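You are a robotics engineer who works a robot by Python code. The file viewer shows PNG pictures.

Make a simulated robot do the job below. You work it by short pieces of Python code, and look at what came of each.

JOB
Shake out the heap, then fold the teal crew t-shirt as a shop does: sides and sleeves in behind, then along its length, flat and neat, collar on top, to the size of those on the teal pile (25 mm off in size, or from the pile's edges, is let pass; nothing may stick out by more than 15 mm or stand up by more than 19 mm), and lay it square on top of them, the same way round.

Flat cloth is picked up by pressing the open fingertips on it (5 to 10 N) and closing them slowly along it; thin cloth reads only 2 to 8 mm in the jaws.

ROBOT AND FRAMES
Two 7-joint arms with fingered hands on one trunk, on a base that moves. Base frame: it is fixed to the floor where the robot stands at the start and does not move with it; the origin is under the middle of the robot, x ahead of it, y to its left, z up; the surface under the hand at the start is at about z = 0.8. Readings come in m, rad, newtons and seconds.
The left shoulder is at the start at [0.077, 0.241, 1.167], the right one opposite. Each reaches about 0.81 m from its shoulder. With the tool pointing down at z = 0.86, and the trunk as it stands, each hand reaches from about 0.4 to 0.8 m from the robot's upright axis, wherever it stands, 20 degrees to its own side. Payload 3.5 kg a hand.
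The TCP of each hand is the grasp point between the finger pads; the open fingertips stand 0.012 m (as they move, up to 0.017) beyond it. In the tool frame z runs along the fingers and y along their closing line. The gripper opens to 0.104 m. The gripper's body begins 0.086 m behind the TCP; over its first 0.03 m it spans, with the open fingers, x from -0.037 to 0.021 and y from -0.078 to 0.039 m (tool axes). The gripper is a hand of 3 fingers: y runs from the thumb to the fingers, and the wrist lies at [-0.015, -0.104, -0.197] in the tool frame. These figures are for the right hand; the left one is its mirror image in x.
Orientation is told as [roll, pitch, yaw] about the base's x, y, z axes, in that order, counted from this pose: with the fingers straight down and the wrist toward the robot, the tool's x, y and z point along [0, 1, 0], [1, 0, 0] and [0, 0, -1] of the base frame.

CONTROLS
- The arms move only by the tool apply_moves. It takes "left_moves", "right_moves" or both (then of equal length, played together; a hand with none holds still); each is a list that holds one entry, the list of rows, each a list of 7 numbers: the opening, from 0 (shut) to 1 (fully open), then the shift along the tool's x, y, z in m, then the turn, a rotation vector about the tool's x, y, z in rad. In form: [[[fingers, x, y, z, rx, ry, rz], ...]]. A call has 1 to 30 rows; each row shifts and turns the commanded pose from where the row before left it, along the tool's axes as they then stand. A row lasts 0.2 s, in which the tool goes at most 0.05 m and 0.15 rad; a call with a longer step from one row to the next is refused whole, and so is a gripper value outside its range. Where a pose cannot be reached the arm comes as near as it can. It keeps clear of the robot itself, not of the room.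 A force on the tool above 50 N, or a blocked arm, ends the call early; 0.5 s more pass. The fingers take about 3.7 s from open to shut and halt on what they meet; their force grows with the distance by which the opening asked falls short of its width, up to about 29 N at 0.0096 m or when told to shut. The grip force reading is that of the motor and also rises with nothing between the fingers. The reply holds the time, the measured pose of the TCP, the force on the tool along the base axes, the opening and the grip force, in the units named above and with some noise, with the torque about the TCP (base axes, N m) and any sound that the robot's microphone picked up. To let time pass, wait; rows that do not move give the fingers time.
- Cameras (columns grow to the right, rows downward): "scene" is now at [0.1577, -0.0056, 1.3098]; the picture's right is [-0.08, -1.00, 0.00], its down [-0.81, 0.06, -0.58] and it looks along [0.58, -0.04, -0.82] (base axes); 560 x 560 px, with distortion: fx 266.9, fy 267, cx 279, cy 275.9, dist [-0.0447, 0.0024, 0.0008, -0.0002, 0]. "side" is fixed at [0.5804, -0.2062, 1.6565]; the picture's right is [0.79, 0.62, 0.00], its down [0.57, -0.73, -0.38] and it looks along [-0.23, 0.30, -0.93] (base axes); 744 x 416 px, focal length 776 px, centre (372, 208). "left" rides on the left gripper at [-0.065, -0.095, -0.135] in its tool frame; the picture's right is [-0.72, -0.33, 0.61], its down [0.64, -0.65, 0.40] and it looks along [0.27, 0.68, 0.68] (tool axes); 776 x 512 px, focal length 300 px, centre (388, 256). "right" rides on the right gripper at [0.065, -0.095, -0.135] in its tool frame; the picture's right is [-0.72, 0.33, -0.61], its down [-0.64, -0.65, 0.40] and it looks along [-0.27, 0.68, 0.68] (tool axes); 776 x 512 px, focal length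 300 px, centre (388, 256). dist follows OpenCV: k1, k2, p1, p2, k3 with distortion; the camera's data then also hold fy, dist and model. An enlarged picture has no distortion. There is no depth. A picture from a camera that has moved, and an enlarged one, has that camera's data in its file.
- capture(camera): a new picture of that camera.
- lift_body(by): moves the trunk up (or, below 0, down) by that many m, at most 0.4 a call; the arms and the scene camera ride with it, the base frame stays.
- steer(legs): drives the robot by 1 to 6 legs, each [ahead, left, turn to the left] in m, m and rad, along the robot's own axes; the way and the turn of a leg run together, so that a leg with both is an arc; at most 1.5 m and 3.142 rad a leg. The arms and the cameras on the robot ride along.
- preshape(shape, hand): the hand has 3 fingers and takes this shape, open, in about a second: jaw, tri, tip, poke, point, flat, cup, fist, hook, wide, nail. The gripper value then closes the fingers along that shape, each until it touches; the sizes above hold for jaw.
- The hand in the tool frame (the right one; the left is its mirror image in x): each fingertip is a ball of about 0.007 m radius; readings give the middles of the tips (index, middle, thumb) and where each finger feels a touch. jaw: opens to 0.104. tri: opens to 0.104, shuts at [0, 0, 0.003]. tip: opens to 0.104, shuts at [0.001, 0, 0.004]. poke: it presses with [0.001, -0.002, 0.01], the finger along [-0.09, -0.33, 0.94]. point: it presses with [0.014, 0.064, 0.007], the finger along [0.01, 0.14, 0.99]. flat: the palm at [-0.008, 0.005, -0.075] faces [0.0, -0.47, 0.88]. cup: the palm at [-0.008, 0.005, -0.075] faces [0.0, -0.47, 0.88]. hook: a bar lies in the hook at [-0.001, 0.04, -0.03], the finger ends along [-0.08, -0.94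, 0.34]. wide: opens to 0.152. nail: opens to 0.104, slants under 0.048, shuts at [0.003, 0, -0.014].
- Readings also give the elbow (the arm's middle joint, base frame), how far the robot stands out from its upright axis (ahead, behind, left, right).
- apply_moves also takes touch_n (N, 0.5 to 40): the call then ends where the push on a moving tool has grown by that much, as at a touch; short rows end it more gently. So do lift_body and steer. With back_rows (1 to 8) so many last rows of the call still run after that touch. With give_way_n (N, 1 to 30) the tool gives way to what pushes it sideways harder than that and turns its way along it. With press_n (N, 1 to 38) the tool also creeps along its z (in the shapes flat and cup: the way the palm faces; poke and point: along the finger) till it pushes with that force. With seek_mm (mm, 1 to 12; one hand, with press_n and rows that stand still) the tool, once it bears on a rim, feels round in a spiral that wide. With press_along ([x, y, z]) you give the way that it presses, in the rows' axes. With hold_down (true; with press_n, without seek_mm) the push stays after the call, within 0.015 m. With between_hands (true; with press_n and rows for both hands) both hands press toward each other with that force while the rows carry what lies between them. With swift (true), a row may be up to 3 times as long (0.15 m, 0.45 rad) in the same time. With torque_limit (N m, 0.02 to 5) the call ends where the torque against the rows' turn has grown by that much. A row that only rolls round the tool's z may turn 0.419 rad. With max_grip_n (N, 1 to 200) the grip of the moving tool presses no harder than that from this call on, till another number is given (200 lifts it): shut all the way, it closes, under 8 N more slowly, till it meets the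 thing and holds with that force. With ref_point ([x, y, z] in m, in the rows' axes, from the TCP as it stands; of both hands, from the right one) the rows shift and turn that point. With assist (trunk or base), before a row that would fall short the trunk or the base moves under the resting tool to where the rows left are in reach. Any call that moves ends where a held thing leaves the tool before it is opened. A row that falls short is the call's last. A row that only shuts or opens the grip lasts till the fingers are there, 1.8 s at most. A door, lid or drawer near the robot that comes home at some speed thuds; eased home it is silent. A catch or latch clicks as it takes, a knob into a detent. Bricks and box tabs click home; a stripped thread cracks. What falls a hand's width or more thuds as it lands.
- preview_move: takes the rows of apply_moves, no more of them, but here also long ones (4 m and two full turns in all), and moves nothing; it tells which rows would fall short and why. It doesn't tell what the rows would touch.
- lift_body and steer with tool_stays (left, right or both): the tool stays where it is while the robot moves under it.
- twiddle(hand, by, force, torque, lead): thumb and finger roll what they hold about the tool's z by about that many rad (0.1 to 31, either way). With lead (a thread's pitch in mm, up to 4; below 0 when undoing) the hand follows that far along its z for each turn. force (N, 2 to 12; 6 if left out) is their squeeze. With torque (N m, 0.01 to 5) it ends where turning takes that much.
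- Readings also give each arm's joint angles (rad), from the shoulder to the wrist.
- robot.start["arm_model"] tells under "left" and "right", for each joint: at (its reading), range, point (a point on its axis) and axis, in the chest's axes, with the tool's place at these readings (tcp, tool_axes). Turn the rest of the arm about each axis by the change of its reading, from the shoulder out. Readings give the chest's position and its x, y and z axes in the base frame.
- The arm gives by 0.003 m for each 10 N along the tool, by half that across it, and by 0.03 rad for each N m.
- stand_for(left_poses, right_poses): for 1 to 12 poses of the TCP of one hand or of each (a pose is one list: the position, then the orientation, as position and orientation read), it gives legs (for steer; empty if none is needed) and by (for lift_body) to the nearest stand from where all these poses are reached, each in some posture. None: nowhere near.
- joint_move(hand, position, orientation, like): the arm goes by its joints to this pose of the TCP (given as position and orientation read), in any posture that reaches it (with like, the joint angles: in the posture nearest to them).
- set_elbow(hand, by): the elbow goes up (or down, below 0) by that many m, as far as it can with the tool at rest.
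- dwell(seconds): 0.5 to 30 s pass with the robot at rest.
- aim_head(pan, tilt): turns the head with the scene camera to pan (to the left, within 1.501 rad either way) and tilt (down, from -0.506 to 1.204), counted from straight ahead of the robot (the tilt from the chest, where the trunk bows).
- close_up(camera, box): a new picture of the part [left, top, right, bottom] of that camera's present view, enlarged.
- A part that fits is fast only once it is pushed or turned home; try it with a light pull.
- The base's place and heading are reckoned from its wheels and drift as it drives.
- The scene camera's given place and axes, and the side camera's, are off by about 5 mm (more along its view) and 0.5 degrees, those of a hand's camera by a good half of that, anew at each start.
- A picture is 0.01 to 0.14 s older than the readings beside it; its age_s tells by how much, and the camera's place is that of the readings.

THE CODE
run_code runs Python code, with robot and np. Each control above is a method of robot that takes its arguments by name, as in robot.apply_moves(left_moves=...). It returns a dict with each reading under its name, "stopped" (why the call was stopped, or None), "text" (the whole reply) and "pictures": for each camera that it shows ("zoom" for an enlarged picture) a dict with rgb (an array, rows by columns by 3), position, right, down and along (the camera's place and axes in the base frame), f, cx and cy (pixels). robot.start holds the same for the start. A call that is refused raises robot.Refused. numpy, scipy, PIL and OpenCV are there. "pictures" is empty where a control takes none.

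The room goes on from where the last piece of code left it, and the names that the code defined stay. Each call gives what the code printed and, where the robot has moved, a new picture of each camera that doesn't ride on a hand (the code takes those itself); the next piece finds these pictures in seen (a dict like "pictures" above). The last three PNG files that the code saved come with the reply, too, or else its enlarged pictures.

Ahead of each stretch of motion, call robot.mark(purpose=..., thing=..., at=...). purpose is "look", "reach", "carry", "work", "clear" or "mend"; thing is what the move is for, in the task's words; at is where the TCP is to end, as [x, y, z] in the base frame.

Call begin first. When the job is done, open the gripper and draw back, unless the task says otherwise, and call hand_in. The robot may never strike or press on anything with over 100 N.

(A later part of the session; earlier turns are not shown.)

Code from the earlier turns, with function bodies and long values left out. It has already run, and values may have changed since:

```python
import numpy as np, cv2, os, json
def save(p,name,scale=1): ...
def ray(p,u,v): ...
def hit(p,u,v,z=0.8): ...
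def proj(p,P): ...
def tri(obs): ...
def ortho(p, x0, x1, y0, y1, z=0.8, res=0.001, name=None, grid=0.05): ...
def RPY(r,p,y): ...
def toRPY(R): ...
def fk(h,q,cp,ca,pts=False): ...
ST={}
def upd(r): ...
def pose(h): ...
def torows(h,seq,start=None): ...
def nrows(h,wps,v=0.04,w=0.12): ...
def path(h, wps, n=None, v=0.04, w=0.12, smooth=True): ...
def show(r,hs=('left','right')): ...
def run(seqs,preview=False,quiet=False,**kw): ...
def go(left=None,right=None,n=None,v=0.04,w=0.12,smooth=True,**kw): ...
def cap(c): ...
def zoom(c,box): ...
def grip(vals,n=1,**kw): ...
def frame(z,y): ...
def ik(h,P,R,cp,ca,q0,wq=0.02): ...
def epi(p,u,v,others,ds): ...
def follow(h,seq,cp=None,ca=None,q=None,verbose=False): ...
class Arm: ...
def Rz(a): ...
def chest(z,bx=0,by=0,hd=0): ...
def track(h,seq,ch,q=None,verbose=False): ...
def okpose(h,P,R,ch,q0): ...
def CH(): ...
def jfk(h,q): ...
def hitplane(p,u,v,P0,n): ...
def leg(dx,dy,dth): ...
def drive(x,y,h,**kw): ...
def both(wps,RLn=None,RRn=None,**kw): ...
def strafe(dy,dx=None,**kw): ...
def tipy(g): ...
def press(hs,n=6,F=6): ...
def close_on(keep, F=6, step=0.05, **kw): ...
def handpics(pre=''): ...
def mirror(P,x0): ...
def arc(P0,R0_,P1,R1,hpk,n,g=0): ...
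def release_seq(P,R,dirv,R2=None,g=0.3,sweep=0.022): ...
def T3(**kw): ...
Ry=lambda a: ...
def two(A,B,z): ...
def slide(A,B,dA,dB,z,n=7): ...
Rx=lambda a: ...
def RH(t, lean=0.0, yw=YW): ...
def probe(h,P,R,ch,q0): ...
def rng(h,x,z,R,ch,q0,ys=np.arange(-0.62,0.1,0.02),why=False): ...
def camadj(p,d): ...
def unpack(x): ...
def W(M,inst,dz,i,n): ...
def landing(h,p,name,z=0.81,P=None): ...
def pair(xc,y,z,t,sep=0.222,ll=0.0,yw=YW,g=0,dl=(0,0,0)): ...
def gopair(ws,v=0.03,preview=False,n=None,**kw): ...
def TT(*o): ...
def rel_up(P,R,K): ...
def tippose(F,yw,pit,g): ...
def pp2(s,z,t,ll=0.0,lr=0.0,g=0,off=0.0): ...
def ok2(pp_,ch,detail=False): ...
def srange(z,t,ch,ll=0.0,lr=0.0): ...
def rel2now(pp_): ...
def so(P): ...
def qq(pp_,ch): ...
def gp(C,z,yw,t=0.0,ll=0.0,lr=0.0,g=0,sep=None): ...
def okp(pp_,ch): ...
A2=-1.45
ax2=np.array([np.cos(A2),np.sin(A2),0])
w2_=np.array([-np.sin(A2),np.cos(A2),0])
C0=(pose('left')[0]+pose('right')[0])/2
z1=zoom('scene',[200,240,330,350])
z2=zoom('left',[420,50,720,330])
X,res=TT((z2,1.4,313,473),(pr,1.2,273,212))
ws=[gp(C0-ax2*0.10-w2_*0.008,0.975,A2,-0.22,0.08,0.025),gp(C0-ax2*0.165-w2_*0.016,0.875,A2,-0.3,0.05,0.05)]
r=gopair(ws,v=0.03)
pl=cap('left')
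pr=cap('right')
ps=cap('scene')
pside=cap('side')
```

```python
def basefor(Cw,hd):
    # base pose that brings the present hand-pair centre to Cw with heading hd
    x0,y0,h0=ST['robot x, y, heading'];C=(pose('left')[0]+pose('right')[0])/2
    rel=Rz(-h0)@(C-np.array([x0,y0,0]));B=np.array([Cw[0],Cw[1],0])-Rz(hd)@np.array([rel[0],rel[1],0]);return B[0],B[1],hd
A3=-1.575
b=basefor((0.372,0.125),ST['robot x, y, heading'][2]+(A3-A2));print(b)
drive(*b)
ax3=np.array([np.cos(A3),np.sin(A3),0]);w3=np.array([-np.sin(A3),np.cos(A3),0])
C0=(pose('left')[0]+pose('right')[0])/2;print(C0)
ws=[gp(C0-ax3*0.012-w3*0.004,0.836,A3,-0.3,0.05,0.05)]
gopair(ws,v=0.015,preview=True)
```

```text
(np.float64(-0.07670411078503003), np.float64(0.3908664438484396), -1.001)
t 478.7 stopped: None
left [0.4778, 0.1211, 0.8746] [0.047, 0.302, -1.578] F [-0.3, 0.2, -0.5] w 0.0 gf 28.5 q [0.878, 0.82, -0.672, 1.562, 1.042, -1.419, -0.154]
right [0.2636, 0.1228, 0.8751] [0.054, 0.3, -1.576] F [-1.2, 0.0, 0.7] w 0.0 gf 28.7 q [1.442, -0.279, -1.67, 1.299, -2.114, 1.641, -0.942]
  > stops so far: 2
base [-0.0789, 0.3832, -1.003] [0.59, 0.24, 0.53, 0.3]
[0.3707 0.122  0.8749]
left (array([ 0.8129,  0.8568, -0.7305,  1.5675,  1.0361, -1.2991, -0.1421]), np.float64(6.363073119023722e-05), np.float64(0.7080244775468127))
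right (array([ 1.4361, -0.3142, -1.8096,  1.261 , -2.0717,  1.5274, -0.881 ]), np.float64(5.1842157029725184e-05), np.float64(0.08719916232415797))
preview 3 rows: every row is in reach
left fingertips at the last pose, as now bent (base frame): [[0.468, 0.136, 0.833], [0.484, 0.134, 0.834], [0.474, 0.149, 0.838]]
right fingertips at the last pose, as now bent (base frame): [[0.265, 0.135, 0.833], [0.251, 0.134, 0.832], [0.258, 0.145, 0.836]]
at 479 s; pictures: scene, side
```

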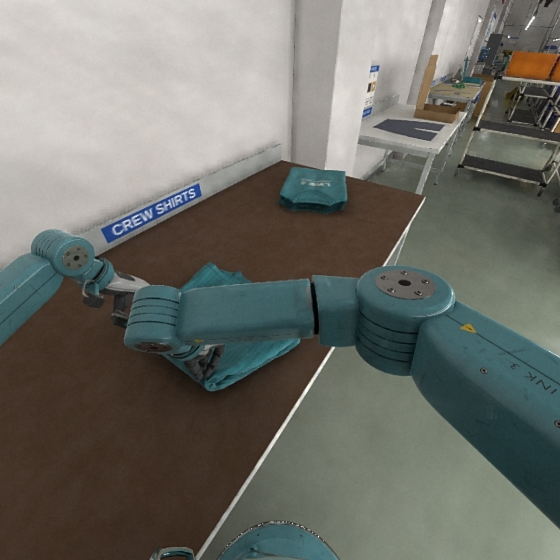

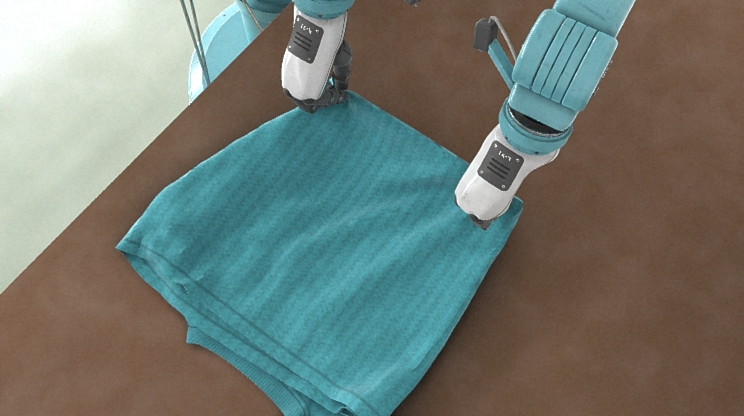

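```python
C1=C0-ax3*0.012-w3*0.004
lowp=gp(C1,0.836,A3,-0.3,0.05,0.05)
sq={}
for h,i in (('left',0),('right',1)):
    s_=path(h,[lowp[i]],3)
    for k,(g,dz,da) in enumerate(((0.08,0,0),(0.16,0,0),(0.24,0.002,0),(0.3,0.008,0),(0.36,0.025,0.003),(0.42,0.05,0.012),(0.48,0.075,0.035),(0.54,0.09,0.065),(0.6,0.095,0.095))):
        tt=-0.3+0.3*max(0,k-3)/5
        p_=gp(C1+ax3*da,0.836+dz,A3,tt,0.05,0.05,g)[i];s_.append(p_)
    sq[h]=s_;print(h,track(h,s_,CH()))
r=run(sq)
pl=cap('left');pr=cap('right');ps=cap('scene');pside=cap('side')
ortho(pside,0.05,0.65,-0.40,0.40,z=0.825,res=0.0008,name='a.png');save(pl,'b.png',1.2);save(pr,'c.png',1.2)
```

```text
left (array([ 1.0024,  0.7999, -0.7328,  1.5468,  1.0964, -1.1758, -0.1058]), np.float64(6.363073119023722e-05), np.float64(0.8313145199882319))
right (array([ 1.7566, -0.2695, -1.8812,  1.3488, -1.9928,  1.6189, -0.8917]), np.float64(5.386984663376485e-05), np.float64(0.13191383177446153))
t 483.0 stopped: None
left [0.4732, 0.0383, 0.9311] [0.051, 0.0, -1.579] F [0.4, 0.8, -0.1] w 0.0603 gf 0.0 q [0.935, 0.737, -0.597, 1.546, 1.031, -1.253, -0.154]
right [0.259, 0.039, 0.9315] [0.049, 0.002, -1.578] F [-0.8, 0.1, -0.2] w 0.0636 gf 0.0 q [1.524, -0.227, -1.625, 1.346, -2.309, 1.831, -1.033]
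  > left joints allow a turn about the tool's z of: [1.222, -1.396]
  > right joints allow a turn about the tool's z of: [0.349, -1.745]
  > stops so far: 2
at 483 s; pictures: scene, side, a.png, b.png, c.png
```

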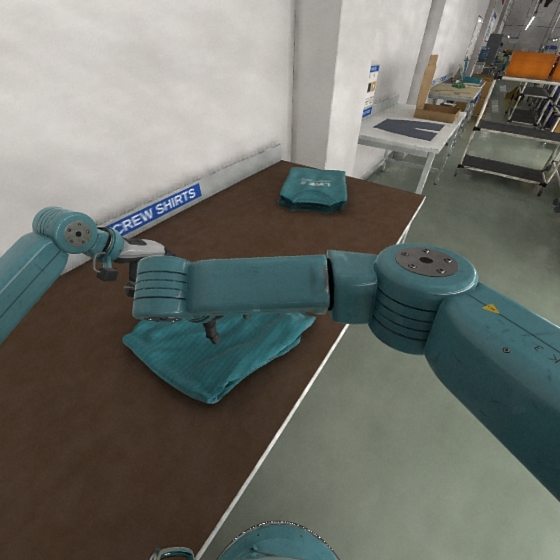

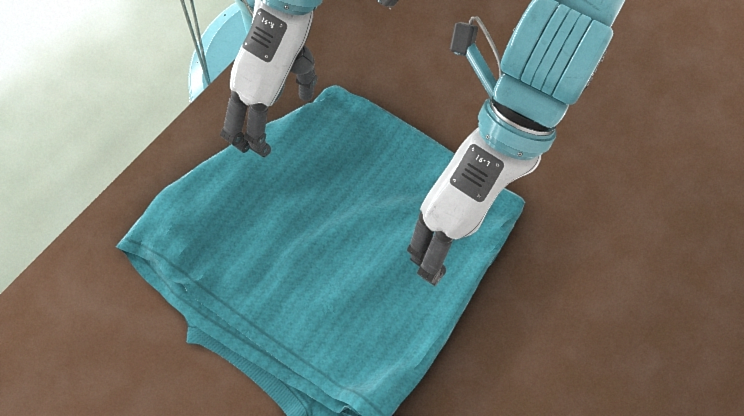

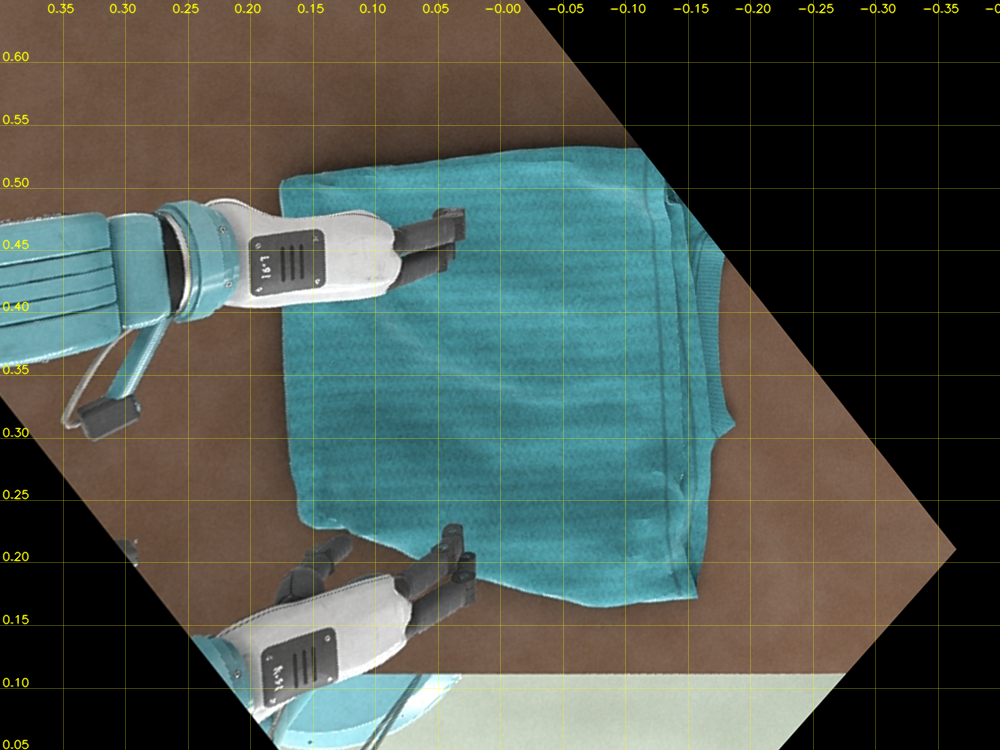

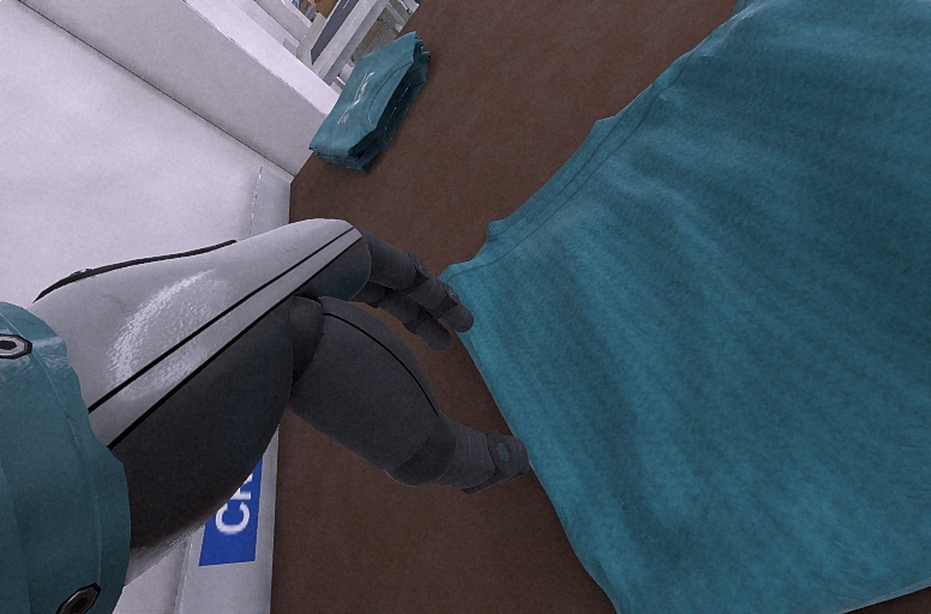

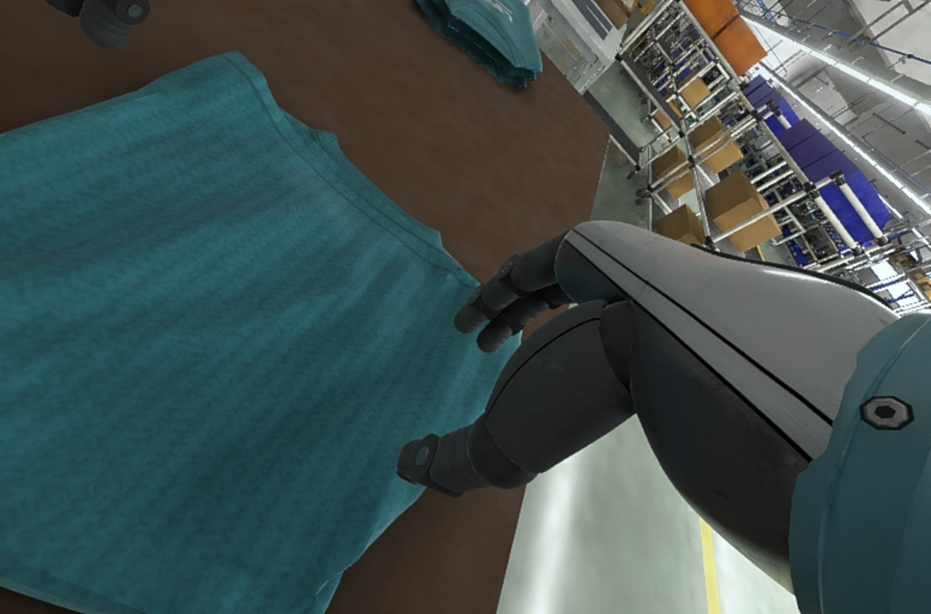

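```python
ortho(pl,0.1,0.6,-0.30,0.20,z=0.822,res=0.0007,name='a.png');ortho(pr,0.1,0.6,-0.30,0.20,z=0.822,res=0.0007,name='b.png')
res_=[]
for hd in (-0.3,-0.5,-0.7,-0.9):
  for bx in (-0.03,-0.07,-0.11):
    ch=chest(1.2,bx,0,hd)
    ya=[round(float(y),2) for y in np.arange(-0.6,0.1,0.025) if okp(gp((0.35,y),0.812,A3,0.0,0.0,0.0,0,0.29),ch)]
    yb=[round(float(y),2) for y in np.arange(-0.6,0.1,0.025) if okp(gp((0.35,y),0.90,A3,-0.3,0.0,0.0,0,0.29),ch)]
    print(hd,bx,(min(ya),max(ya)) if ya else None,(min(yb),max(yb)) if yb else None)
print(CH()[0])
```

```text
-0.3 -0.03 None None
-0.3 -0.07 None None
-0.3 -0.11 (-0.12, -0.1) (-0.12, -0.1)
-0.5 -0.03 (-0.32, -0.3) (-0.3, -0.27)
-0.5 -0.07 (-0.27, -0.22) (-0.25, -0.2)
-0.5 -0.11 (-0.22, -0.15) (-0.2, -0.12)
-0.7 -0.03 (-0.37, -0.3) (-0.35, -0.25)
-0.7 -0.07 (-0.35, -0.25) (-0.32, -0.2)
-0.7 -0.11 (-0.3, -0.2) (-0.27, -0.15)
-0.9 -0.03 (-0.45, -0.3) (-0.42, -0.25)
-0.9 -0.07 (-0.42, -0.27) (-0.37, -0.22)
-0.9 -0.11 (-0.37, -0.27) (-0.35, -0.2)
[-0.0531  0.3482  1.2021]
at 483 s; pictures: a.png, b.png
```

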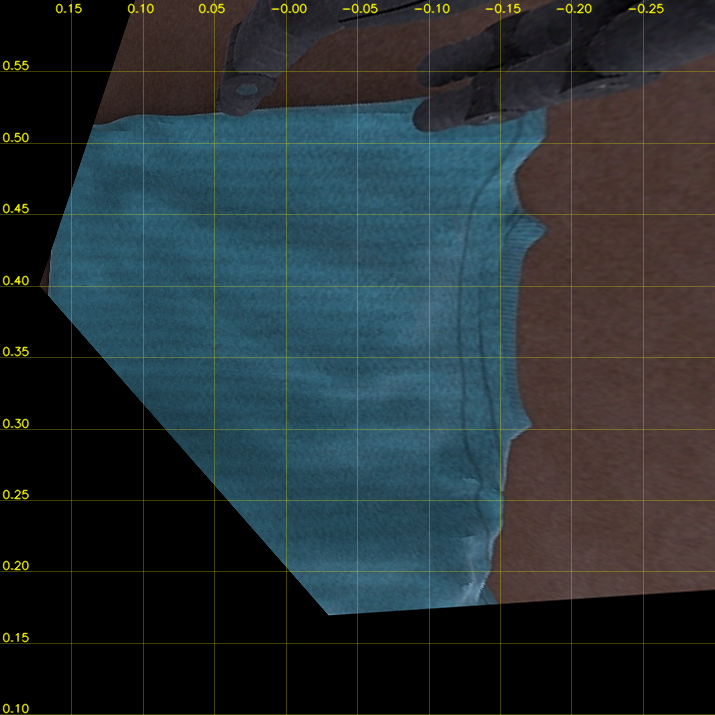

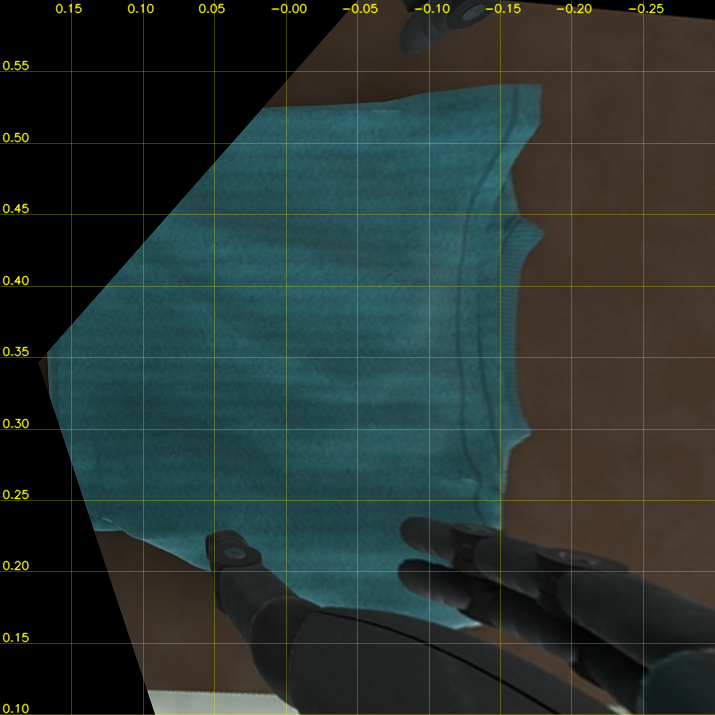

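```python
LEG=np.array([0.143,0.55])
out=[]
for hd in (0.0,-0.2,-0.4,-0.6,-0.8):
  for bx in (-0.10,-0.14,-0.17,-0.2):
    for cz in (1.2,1.1):
      ch=chest(cz,bx,0,hd)
      ya=[round(float(y),3) for y in np.arange(-0.45,0.15,0.025) if okp(gp((0.35,y),0.812,A3,0.0,0.1,0.1,0,0.25),ch)]
      yb=[round(float(y),3) for y in np.arange(-0.45,0.15,0.025) if okp(gp((0.35,y),0.83,A3,-0.35,0.1,0.1,0,0.28),ch)]
      dx=LEG[0]-bx;bymax=0.55-np.sqrt(0.29**2-dx**2) if dx<0.29 else 9
      if ya or yb: print(hd,bx,cz,(min(ya),max(ya)) if ya else None,(min(yb),max(yb)) if yb else None,'bymax',round(bymax,2))
```

```text
0.0 -0.1 1.2 (-0.075, 0.025) None bymax 0.39
0.0 -0.14 1.1 (-0.1, 0.025) None bymax 0.49
0.0 -0.17 1.1 (-0.025, 0.025) (0.075, 0.1) bymax 9
-0.2 -0.1 1.2 (-0.175, -0.1) None bymax 0.39
-0.2 -0.14 1.2 (-0.1, -0.05) (-0.025, 0.05) bymax 0.49
-0.2 -0.14 1.1 (-0.2, -0.1) None bymax 0.49
-0.2 -0.17 1.2 None (0.05, 0.05) bymax 9
-0.2 -0.17 1.1 (-0.15, -0.05) (-0.075, 0.0) bymax 9
-0.2 -0.2 1.1 (-0.1, -0.05) (0.0, 0.05) bymax 9
-0.4 -0.1 1.2 (-0.25, -0.15) (-0.175, -0.125) bymax 0.39
-0.4 -0.1 1.1 (-0.325, -0.25) (-0.25, -0.25) bymax 0.39
-0.4 -0.14 1.2 (-0.2, -0.1) (-0.125, -0.025) bymax 0.49
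-0.4 -0.14 1.1 (-0.3, -0.15) (-0.2, -0.15) bymax 0.49
-0.4 -0.17 1.2 (-0.15, -0.125) (-0.075, -0.025) bymax 9
-0.4 -0.17 1.1 (-0.25, -0.125) (-0.175, -0.075) bymax 9
-0.4 -0.2 1.1 (-0.2, -0.125) (-0.125, -0.025) bymax 9
-0.6 -0.1 1.2 (-0.325, -0.2) (-0.25, -0.15) bymax 0.39
-0.6 -0.1 1.1 (-0.4, -0.25) (-0.325, -0.225) bymax 0.39
-0.6 -0.14 1.2 (-0.275, -0.175) (-0.2, -0.1) bymax 0.49
-0.6 -0.14 1.1 (-0.375, -0.2) (-0.275, -0.175) bymax 0.49
-0.6 -0.17 1.2 (-0.25, -0.2) (-0.175, -0.1) bymax 9
-0.6 -0.17 1.1 (-0.325, -0.2) (-0.25, -0.125) bymax 9
-0.6 -0.2 1.2 None (-0.125, -0.125) bymax 9
-0.6 -0.2 1.1 (-0.3, -0.2) (-0.2, -0.1) bymax 9
-0.8 -0.1 1.2 (-0.4, -0.225) (-0.325, -0.175) bymax 0.39
-0.8 -0.1 1.1 (-0.45, -0.275) (-0.375, -0.25) bymax 0.39
-0.8 -0.14 1.2 (-0.35, -0.25) (-0.275, -0.15) bymax 0.49
-0.8 -0.14 1.1 (-0.425, -0.25) (-0.35, -0.2) bymax 0.49
-0.8 -0.17 1.2 (-0.325, -0.275) (-0.25, -0.175) bymax 9
-0.8 -0.17 1.1 (-0.4, -0.275) (-0.325, -0.175) bymax 9
-0.8 -0.2 1.1 (-0.375, -0.3) (-0.3, -0.2) bymax 9
at 483 s; pictures: none, as the robot has not moved
```

```python
for hd,bx,by in ((-0.35,-0.16,0.07),(-0.4,-0.16,0.08),(-0.45,-0.16,0.09)):
    print(hd,bx,by,'hover',qq(gp((0.35,-0.14),0.97,A3,0,0.1,0.1,0,0.29),chest(1.2,bx,by,hd)),'low',qq(gp((0.35,-0.14),0.87,A3,0,0.1,0.1,0,0.29),chest(1.1,bx,by,hd)))
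    for ll in (0.0,0.1,0.2):
        print('   pinch',ll,qq(gp((0.35,-0.15),0.812,A3,0,ll,0.0,0,0.31),chest(1.1,bx,by,hd)))
    for y,z,t_ in ((-0.08,0.9,-0.2),(0.0,0.92,-0.35),(0.03,0.92,-0.35),(0.0,0.83,-0.35)):
        print('   ',y,z,qq(gp((0.35,y),z,A3,t_,0.1,0.05,0,0.31),chest(1.1,bx,by,hd)))
```

```text
-0.35 -0.16 0.07 hover [('l', 0.21, -0.13, 0.001, 0.17), ('r', 1.95, 0.07, 0.0002, 0.28)] low [('l', 0.82, 0.08, 0.0001, 0.48), ('r', 2.04, 0.06, 0.0002, 0.28)]
   pinch 0.0 [('l', 0.2, -0.13, 0.0062, 0.16), ('r', 1.99, 0.07, 0.0002, 0.27)]
   pinch 0.1 [('l', 0.55, -0.03, 0.0002, 0.37), ('r', 1.99, 0.07, 0.0002, 0.27)]
   pinch 0.2 [('l', 0.78, 0.05, 0.0001, 0.45), ('r', 1.99, 0.07, 0.0002, 0.27)]
    -0.08 0.9 [('l', 0.84, 0.14, 0.0001, 0.53), ('r', 2.01, 0.06, 0.0002, 0.3)]
    0.0 0.92 [('l', 1.03, 0.32, 0.0001, 0.37), ('r', 1.89, -0.07, 0.0, 0.31)]
    0.03 0.92 [('l', 1.13, 0.41, 0.0002, 0.35), ('r', 1.8, -0.17, 0.0, 0.23)]
    0.0 0.83 [('l', 1.04, 0.31, 0.0001, 0.5), ('r', 1.89, -0.09, 0.0, 0.31)]
-0.4 -0.16 0.08 hover [('l', 0.49, 0.0, 0.0003, 0.4), ('r', 1.92, 0.05, 0.0002, 0.29)] low [('l', 0.9, 0.14, 0.0001, 0.54), ('r', 2.01, 0.03, 0.0002, 0.28)]
   pinch 0.0 [('l', 0.22, -0.09, 0.0006, 0.19), ('r', 1.95, 0.04, 0.0003, 0.28)]
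   pinch 0.1 [('l', 0.67, 0.05, 0.0001, 0.46), ('r', 1.95, 0.04, 0.0003, 0.28)]
   pinch 0.2 [('l', 0.86, 0.11, 0.0001, 0.51), ('r', 1.95, 0.04, 0.0003, 0.28)]
    -0.08 0.9 [('l', 0.92, 0.21, 0.0001, 0.52), ('r', 1.98, 0.04, 0.0002, 0.3)]
    0.0 0.92 [('l', 1.1, 0.38, 0.0002, 0.36), ('r', 1.86, -0.09, 0.0, 0.31)]
    0.03 0.92 [('l', 1.19, 0.48, 0.0002, 0.35), ('r', 1.78, -0.19, 0.0, 0.21)]
    0.0 0.83 [('l', 1.1, 0.38, 0.0001, 0.49), ('r', 1.86, -0.11, 0.0, 0.29)]
-0.45 -0.16 0.09 hover [('l', 0.62, 0.09, 0.0001, 0.49), ('r', 1.88, 0.03, 0.0003, 0.28)] low [('l', 0.97, 0.2, 0.0, 0.6), ('r', 1.98, 0.01, 0.0003, 0.29)]
   pinch 0.0 [('l', 0.5, 0.05, 0.0002, 0.45), ('r', 1.91, 0.02, 0.0003, 0.28)]
   pinch 0.1 [('l', 0.76, 0.13, 0.0001, 0.53), ('r', 1.91, 0.02, 0.0003, 0.28)]
   pinch 0.2 [('l', 0.93, 0.18, 0.0, 0.58), ('r', 1.91, 0.02, 0.0003, 0.28)]
    -0.08 0.9 [('l', 0.99, 0.27, 0.0001, 0.51), ('r', 1.95, 0.01, 0.0002, 0.31)]
    0.0 0.92 [('l', 1.16, 0.45, 0.0002, 0.35), ('r', 1.84, -0.11, 0.0, 0.29)]
    0.03 0.92 [('l', 1.25, 0.54, 0.0002, 0.34), ('r', 1.76, -0.21, 0.0, 0.19)]
    0.0 0.83 [('l', 1.16, 0.44, 0.0001, 0.48), ('r', 1.84, -0.13, 0.0, 0.27)]
at 483 s; pictures: none, as the robot has not moved
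```

```python
robot.mark(purpose='mend',thing='teal t-shirt: pinch the hem corners to open the length fold',at=[0.35,-0.15,0.812])
drive(-0.15,0.10,-0.45)
w=gp((0.35,-0.13),0.97,A3,0,0.1,0.0,0.55,0.30)
gopair([w],v=0.04,preview=True)
```

```text
t 485.3 stopped: None
left [0.5055, 0.092, 0.931] [0.051, 0.002, -1.04] F [-0.3, 0.4, -0.1] w 0.0603 gf 0.0 q [0.935, 0.737, -0.597, 1.548, 1.031, -1.253, -0.154]
right [0.3212, -0.0172, 0.9313] [0.049, 0.004, -1.04] F [-0.9, 0.0, 0.0] w 0.0636 gf 0.0 q [1.522, -0.229, -1.625, 1.346, -2.309, 1.831, -1.031]
  > stops so far: 2
base [-0.1484, 0.1113, -0.47] [0.66, 0.24, 0.51, 0.3]
left (array([ 1.4596,  0.0701, -0.8096,  0.562 ,  1.2076, -1.1978, -0.8527]), np.float64(0.00015067288738133746), np.float64(0.4714802522890831))
right (array([ 2.0655,  0.0144, -2.0237,  1.8376, -1.5158,  1.6756, -0.3207]), np.float64(0.0002756010111989431), np.float64(0.33149083059760387))
preview 6 rows: every row is in reach
left fingertips at the last pose, as now bent (base frame): [[0.494, -0.168, 0.966], [0.511, -0.168, 0.967], [0.5, -0.091, 0.967]]
right fingertips at the last pose, as now bent (base frame): [[0.206, -0.167, 0.966], [0.189, -0.167, 0.966], [0.2, -0.089, 0.967]]
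at 485 s; pictures: scene, side
```

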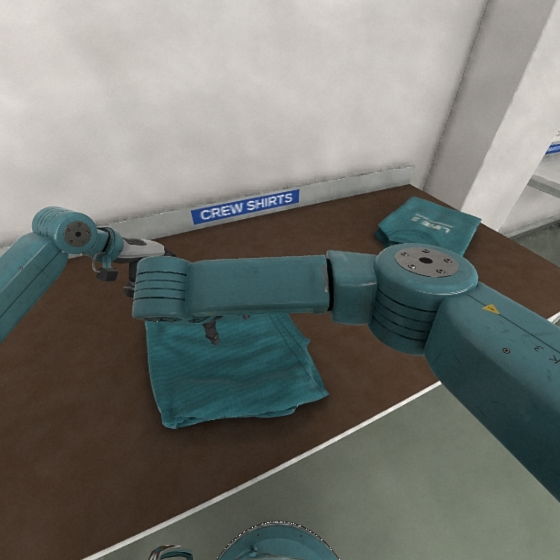

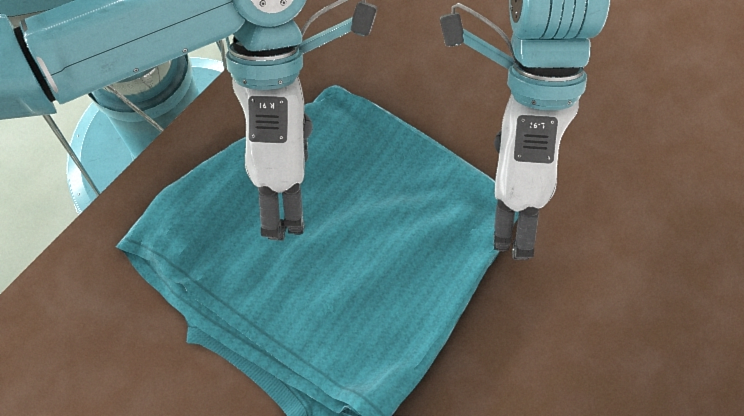

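```python
w=gp((0.345,-0.12),0.975,A3,0,0.14,0.0,0.55,0.29)
r=gopair([w],v=0.04)
r=upd(robot.lift_body(by=-0.09));show(r);print(CH()[0])
pl=cap('left');pr=cap('right');ps=cap('scene');pside=cap('side')
save(pl,'a.png',1.3);save(pr,'b.png',1.3);save(ps,'c.png',1.5)
```

```text
t 487.6 stopped: None
left [0.4894, -0.1196, 0.9758] [0.136, -0.002, -1.576] F [0.1, 0.8, -0.2] w 0.057 gf 0.0 q [1.363, 0.161, -0.775, 0.848, 1.119, -1.25, -0.723]
right [0.1999, -0.1193, 0.975] [0.0, 0.002, -1.576] F [-0.4, 0.1, -0.2] w 0.0581 gf 0.2 q [1.81, 0.075, -1.763, 1.824, -1.705, 1.981, -0.323]
  > left joints allow a turn about the tool's z of: [0.175, -1.745]
  > right joints allow a turn about the tool's z of: [3.84, -2.269]
  > stops so far: 2
t 489.3 stopped: None
left [0.4898, -0.1191, 0.8871] [0.138, -0.003, -1.574] F [0.1, 0.5, -0.1] w 0.057 gf 0.0 q [1.293, 0.164, -0.569, 1.119, 0.92, -1.408, -0.646]
right [0.1989, -0.1189, 0.8863] [0.002, 0.002, -1.574] F [-0.9, -0.5, 0.0] w 0.0581 gf 0.1 q [1.899, 0.066, -1.744, 1.927, -1.648, 2.009, -0.204]
  > stops so far: 2
[-0.0785  0.0742  1.1115]
at 489 s; pictures: scene, side, a.png, b.png, c.png
```

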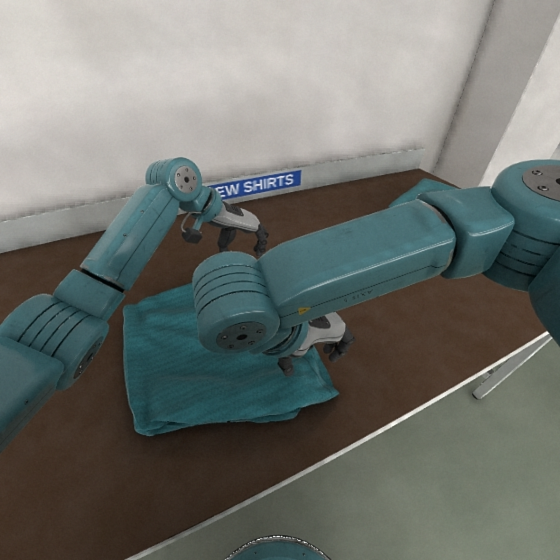

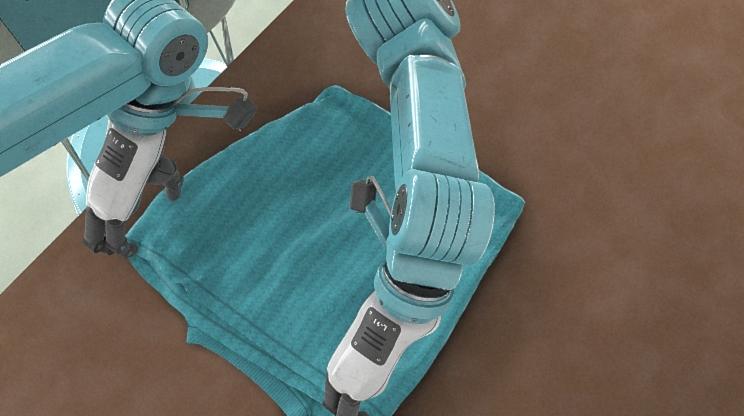

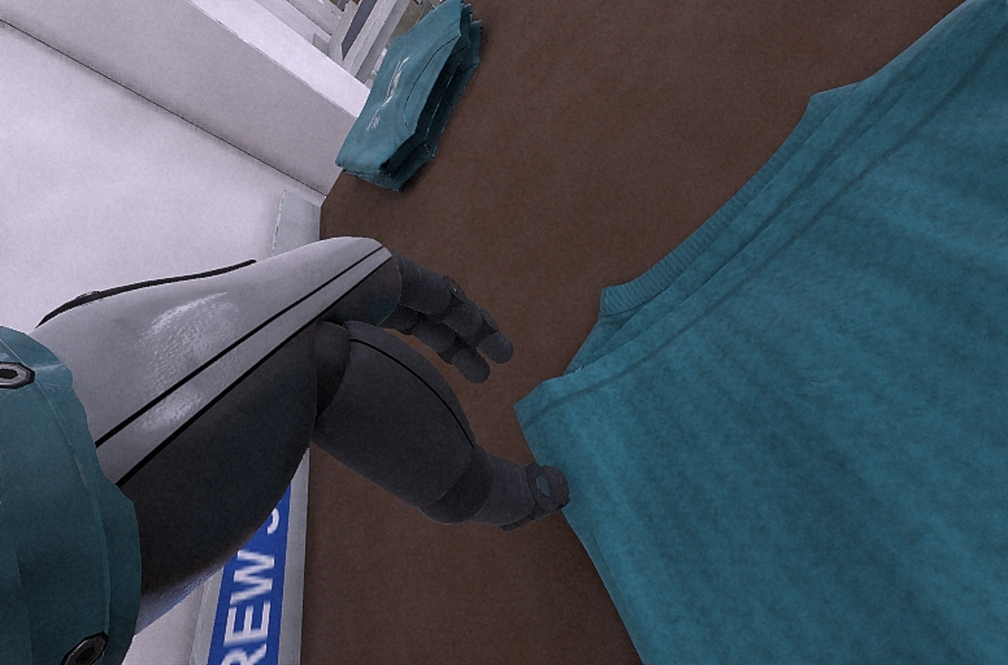

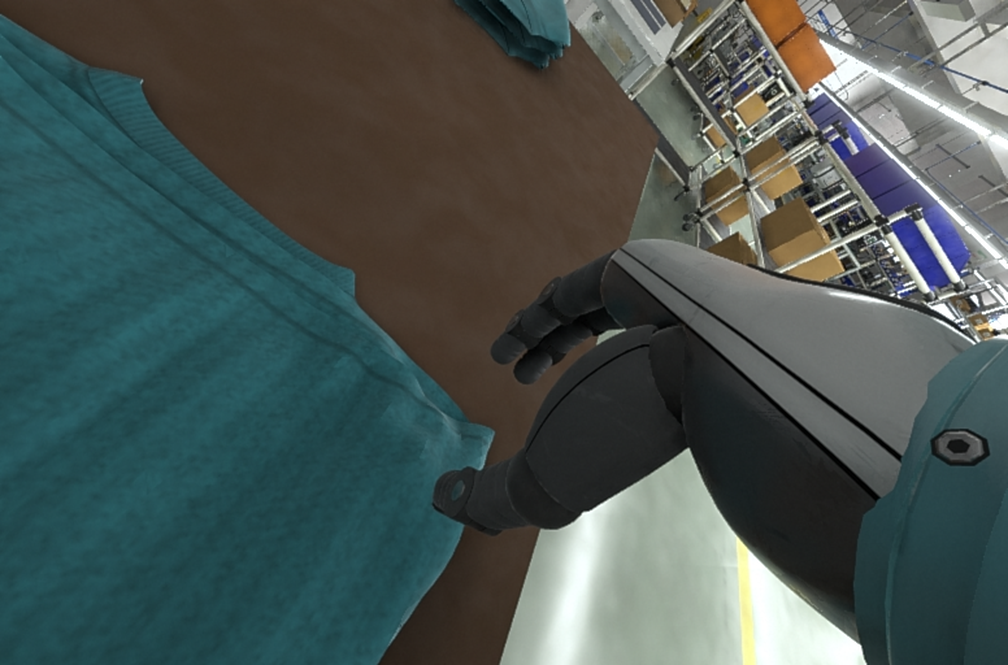

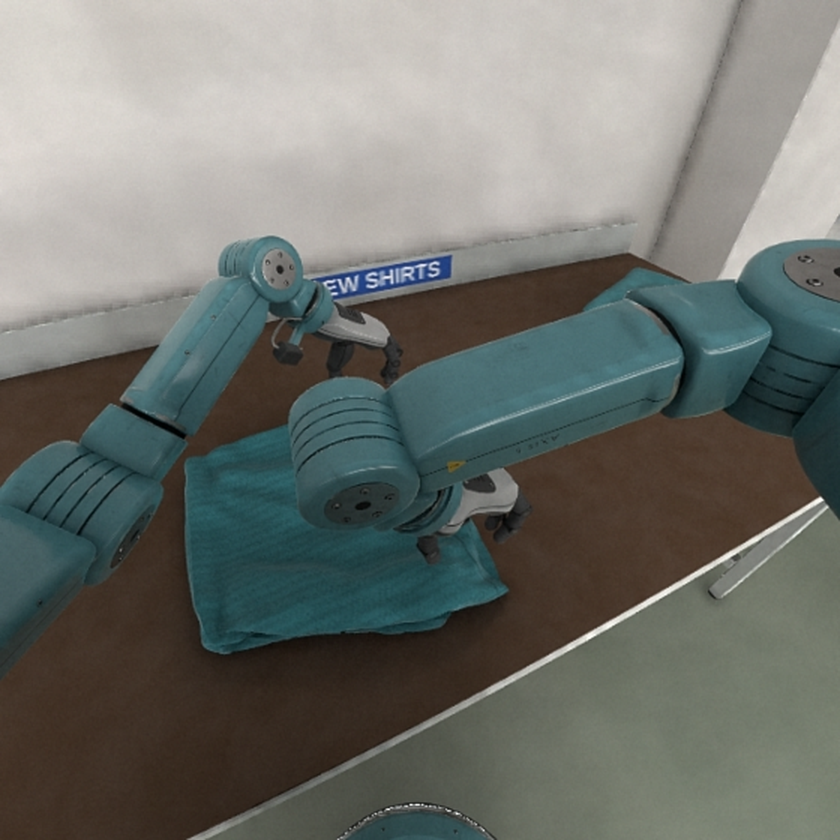

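```python
z1=zoom('scene',[230,340,360,450]);save(z1,'a.png',1.5)
z2=zoom('left',[370,190,560,390]);save(z2,'b.png',1.4)
z3=zoom('right',[240,200,420,420]);save(z3,'c.png',1.4)
```

```text
at 489 s; pictures: a.png, b.png, c.png
```

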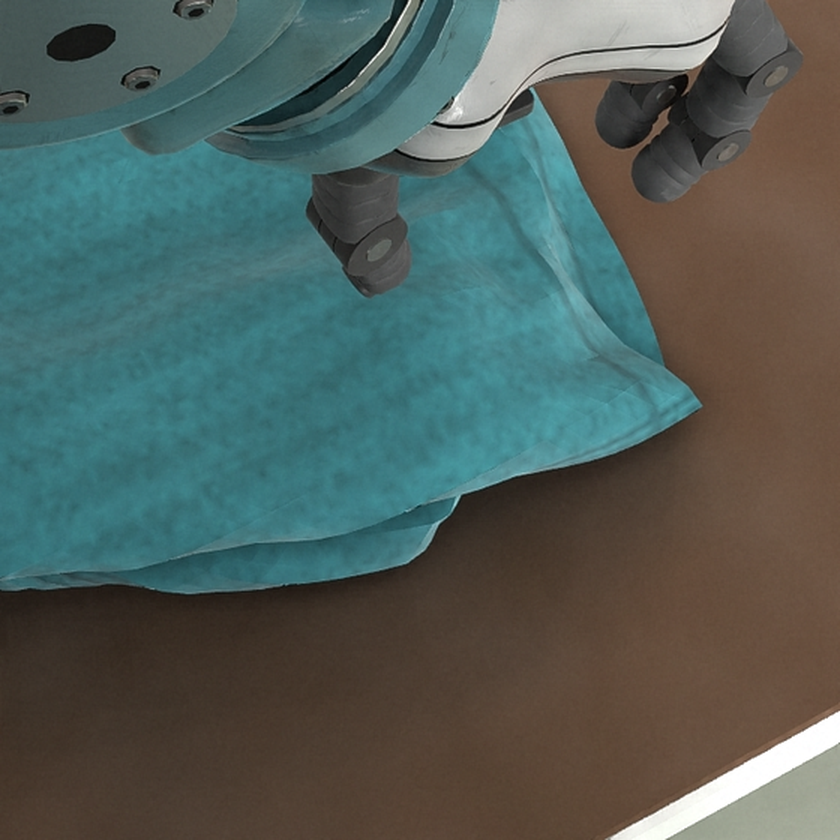

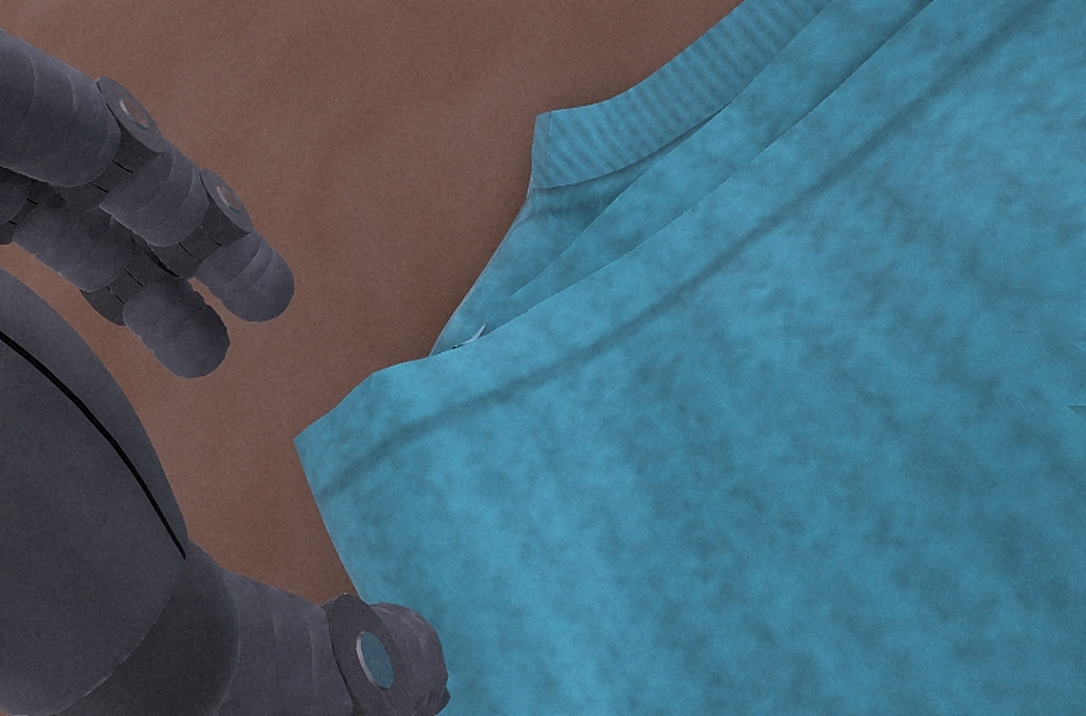

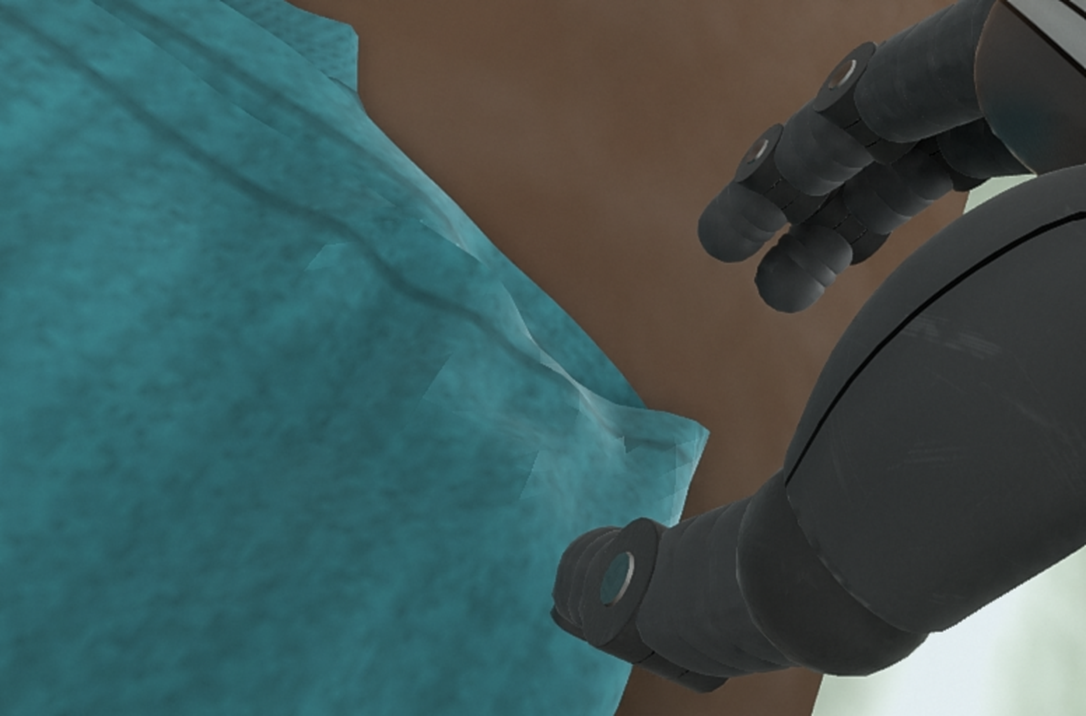

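```python
for nm,uv in (('far corner',(294,440)),('far2',(375,372)),('cross',(430,355)),('sh',(530,195)),('neck',(536,115)),('far edge',(360,595))):
    print(nm,[hit(z2,uv[0]/1.4,uv[1]/1.4,z).round(3)[:2] for z in (0.808,0.82,0.83)])
print('near corner',TT((z1,1.5,702,405),(z3,1.4,708,432)))
for nm,uv in (('corner',(708,432)),('hem',(645,407)),('hem2',(490,250)),('neck',(355,30))):
    print(nm,[hit(z3,uv[0]/1.4,uv[1]/1.4,z).round(3)[:2] for z in (0.808,0.82)])
for nm,uv in (('corner',(702,405)),('shoulder top',(460,497)),('sh2',(410,565)),('sh3',(190,594)),('hem side',(520,475))):
    print(nm,[hit(z1,uv[0]/1.5,uv[1]/1.5,z).round(3)[:2] for z in (0.808,0.82)])
ortho(pl,0.40,0.60,-0.25,-0.0,z=0.815,res=0.0003,name='a.png',grid=0.02);ortho(pr,0.12,0.32,-0.22,0.03,z=0.81,res=0.0003,name='b.png',grid=0.02)
```

```text
far corner [array([ 0.543, -0.182]), array([ 0.535, -0.172]), array([ 0.528, -0.165])]
far2 [array([ 0.512, -0.179]), array([ 0.506, -0.17 ]), array([ 0.501, -0.162])]
cross [array([ 0.496, -0.171]), array([ 0.491, -0.162]), array([ 0.487, -0.155])]
sh [array([ 0.453, -0.184]), array([ 0.45 , -0.175]), array([ 0.448, -0.167])]
neck [array([ 0.44 , -0.201]), array([ 0.438, -0.19 ]), array([ 0.436, -0.181])]
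far edge [array([ 0.543, -0.135]), array([ 0.535, -0.129]), array([ 0.529, -0.123])]
near corner (array([ 0.1539, -0.1592,  0.8079]), array([0.0001, 0.0001]))
corner [array([ 0.154, -0.159]), array([ 0.16 , -0.152])]
hem [array([ 0.174, -0.153]), array([ 0.179, -0.146])]
hem2 [array([ 0.231, -0.162]), array([ 0.233, -0.154])]
neck [array([ 0.291, -0.189]), array([ 0.29 , -0.179])]
corner [array([ 0.154, -0.159]), array([ 0.151, -0.155])]
shoulder top [array([ 0.163, -0.089]), array([ 0.159, -0.086])]
sh2 [array([ 0.154, -0.069]), array([ 0.151, -0.067])]
sh3 [array([ 0.173, -0.017]), array([ 0.169, -0.016])]
hem side [array([ 0.16 , -0.106]), array([ 0.157, -0.102])]
at 489 s; pictures: a.png, b.png
```

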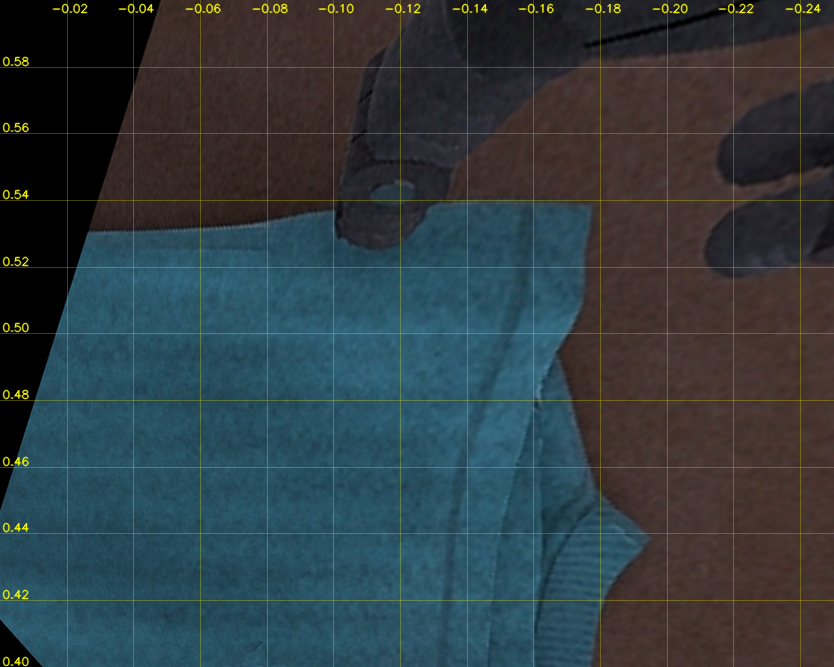

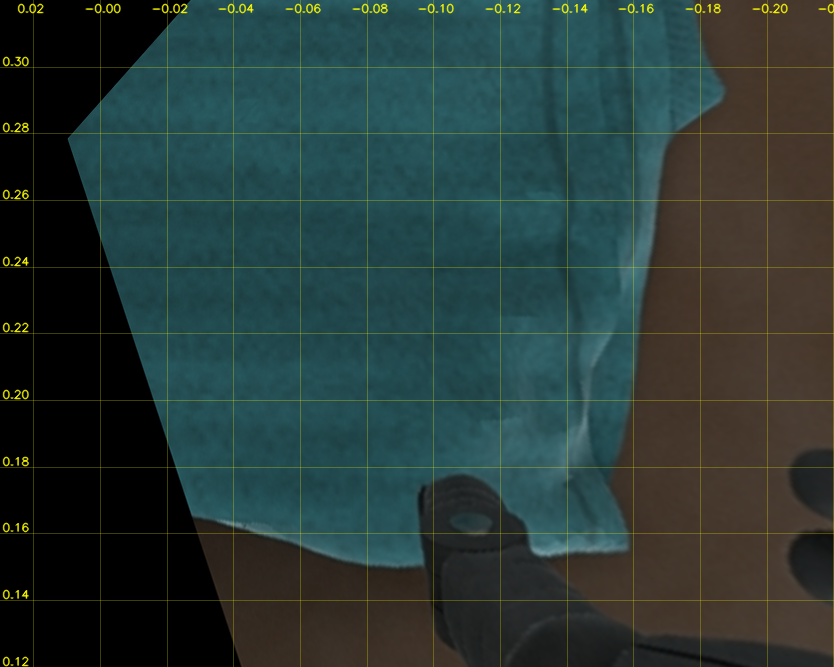

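```python
Lp=(np.array([0.520,-0.164,0.828]),RH(0.0,0.17,A3),0.45);Rp=(np.array([0.175,-0.148,0.825]),RH(0.0,0.0,A3),0.45)
Lm=(Lp[0]+[0,0.003,0.025],Lp[1],0.45);Rm=(Rp[0]+[0,0.003,0.025],Rp[1],0.45)
for h,w in (('left',[Lm,Lp,(Lp[0]-[0,0,0.016],Lp[1],0)]),('right',[Rm,Rp,(Rp[0]-[0,0,0.016],Rp[1],0)])):
    print(h,track(h,path(h,w,6),CH()))
r=go(left=[Lm,Lp],right=[Rm,Rp],v=0.02)
pl=cap('left');pr=cap('right')
landing('left',pl,'a.png',z=0.812);landing('right',pr,'b.png',z=0.81)
```

```text
left (array([ 1.4223, -0.0172, -0.6907,  0.5108,  1.0141, -1.0575, -0.926 ]), np.float64(0.00026144245552477927), np.float64(0.3841801346419584))
right (array([ 2.0328,  0.0205, -2.1392,  2.0076, -1.6409,  1.6034, -0.0973]), np.float64(0.00021351200647091886), np.float64(0.40375973914721874))
t 490.8 stopped: None
left [0.5206, -0.1641, 0.8265] [0.175, 0.002, -1.578] F [0.1, 0.9, 0.6] w 0.047 gf 0.1 q [1.415, -0.03, -0.588, 0.552, 0.909, -1.115, -0.916]
right [0.1758, -0.1485, 0.8246] [-0.004, -0.005, -1.576] F [-0.8, 0.2, 0.2] w 0.0459 gf 0.0 q [1.957, 0.087, -2.019, 2.018, -1.681, 1.754, -0.122]
  > left joints allow a turn about the tool's z of: [0.0, -1.745]
  > right joints allow a turn about the tool's z of: [3.665, -2.269]
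  > stops so far: 2
at 491 s; pictures: scene, side, a.png, b.png
```

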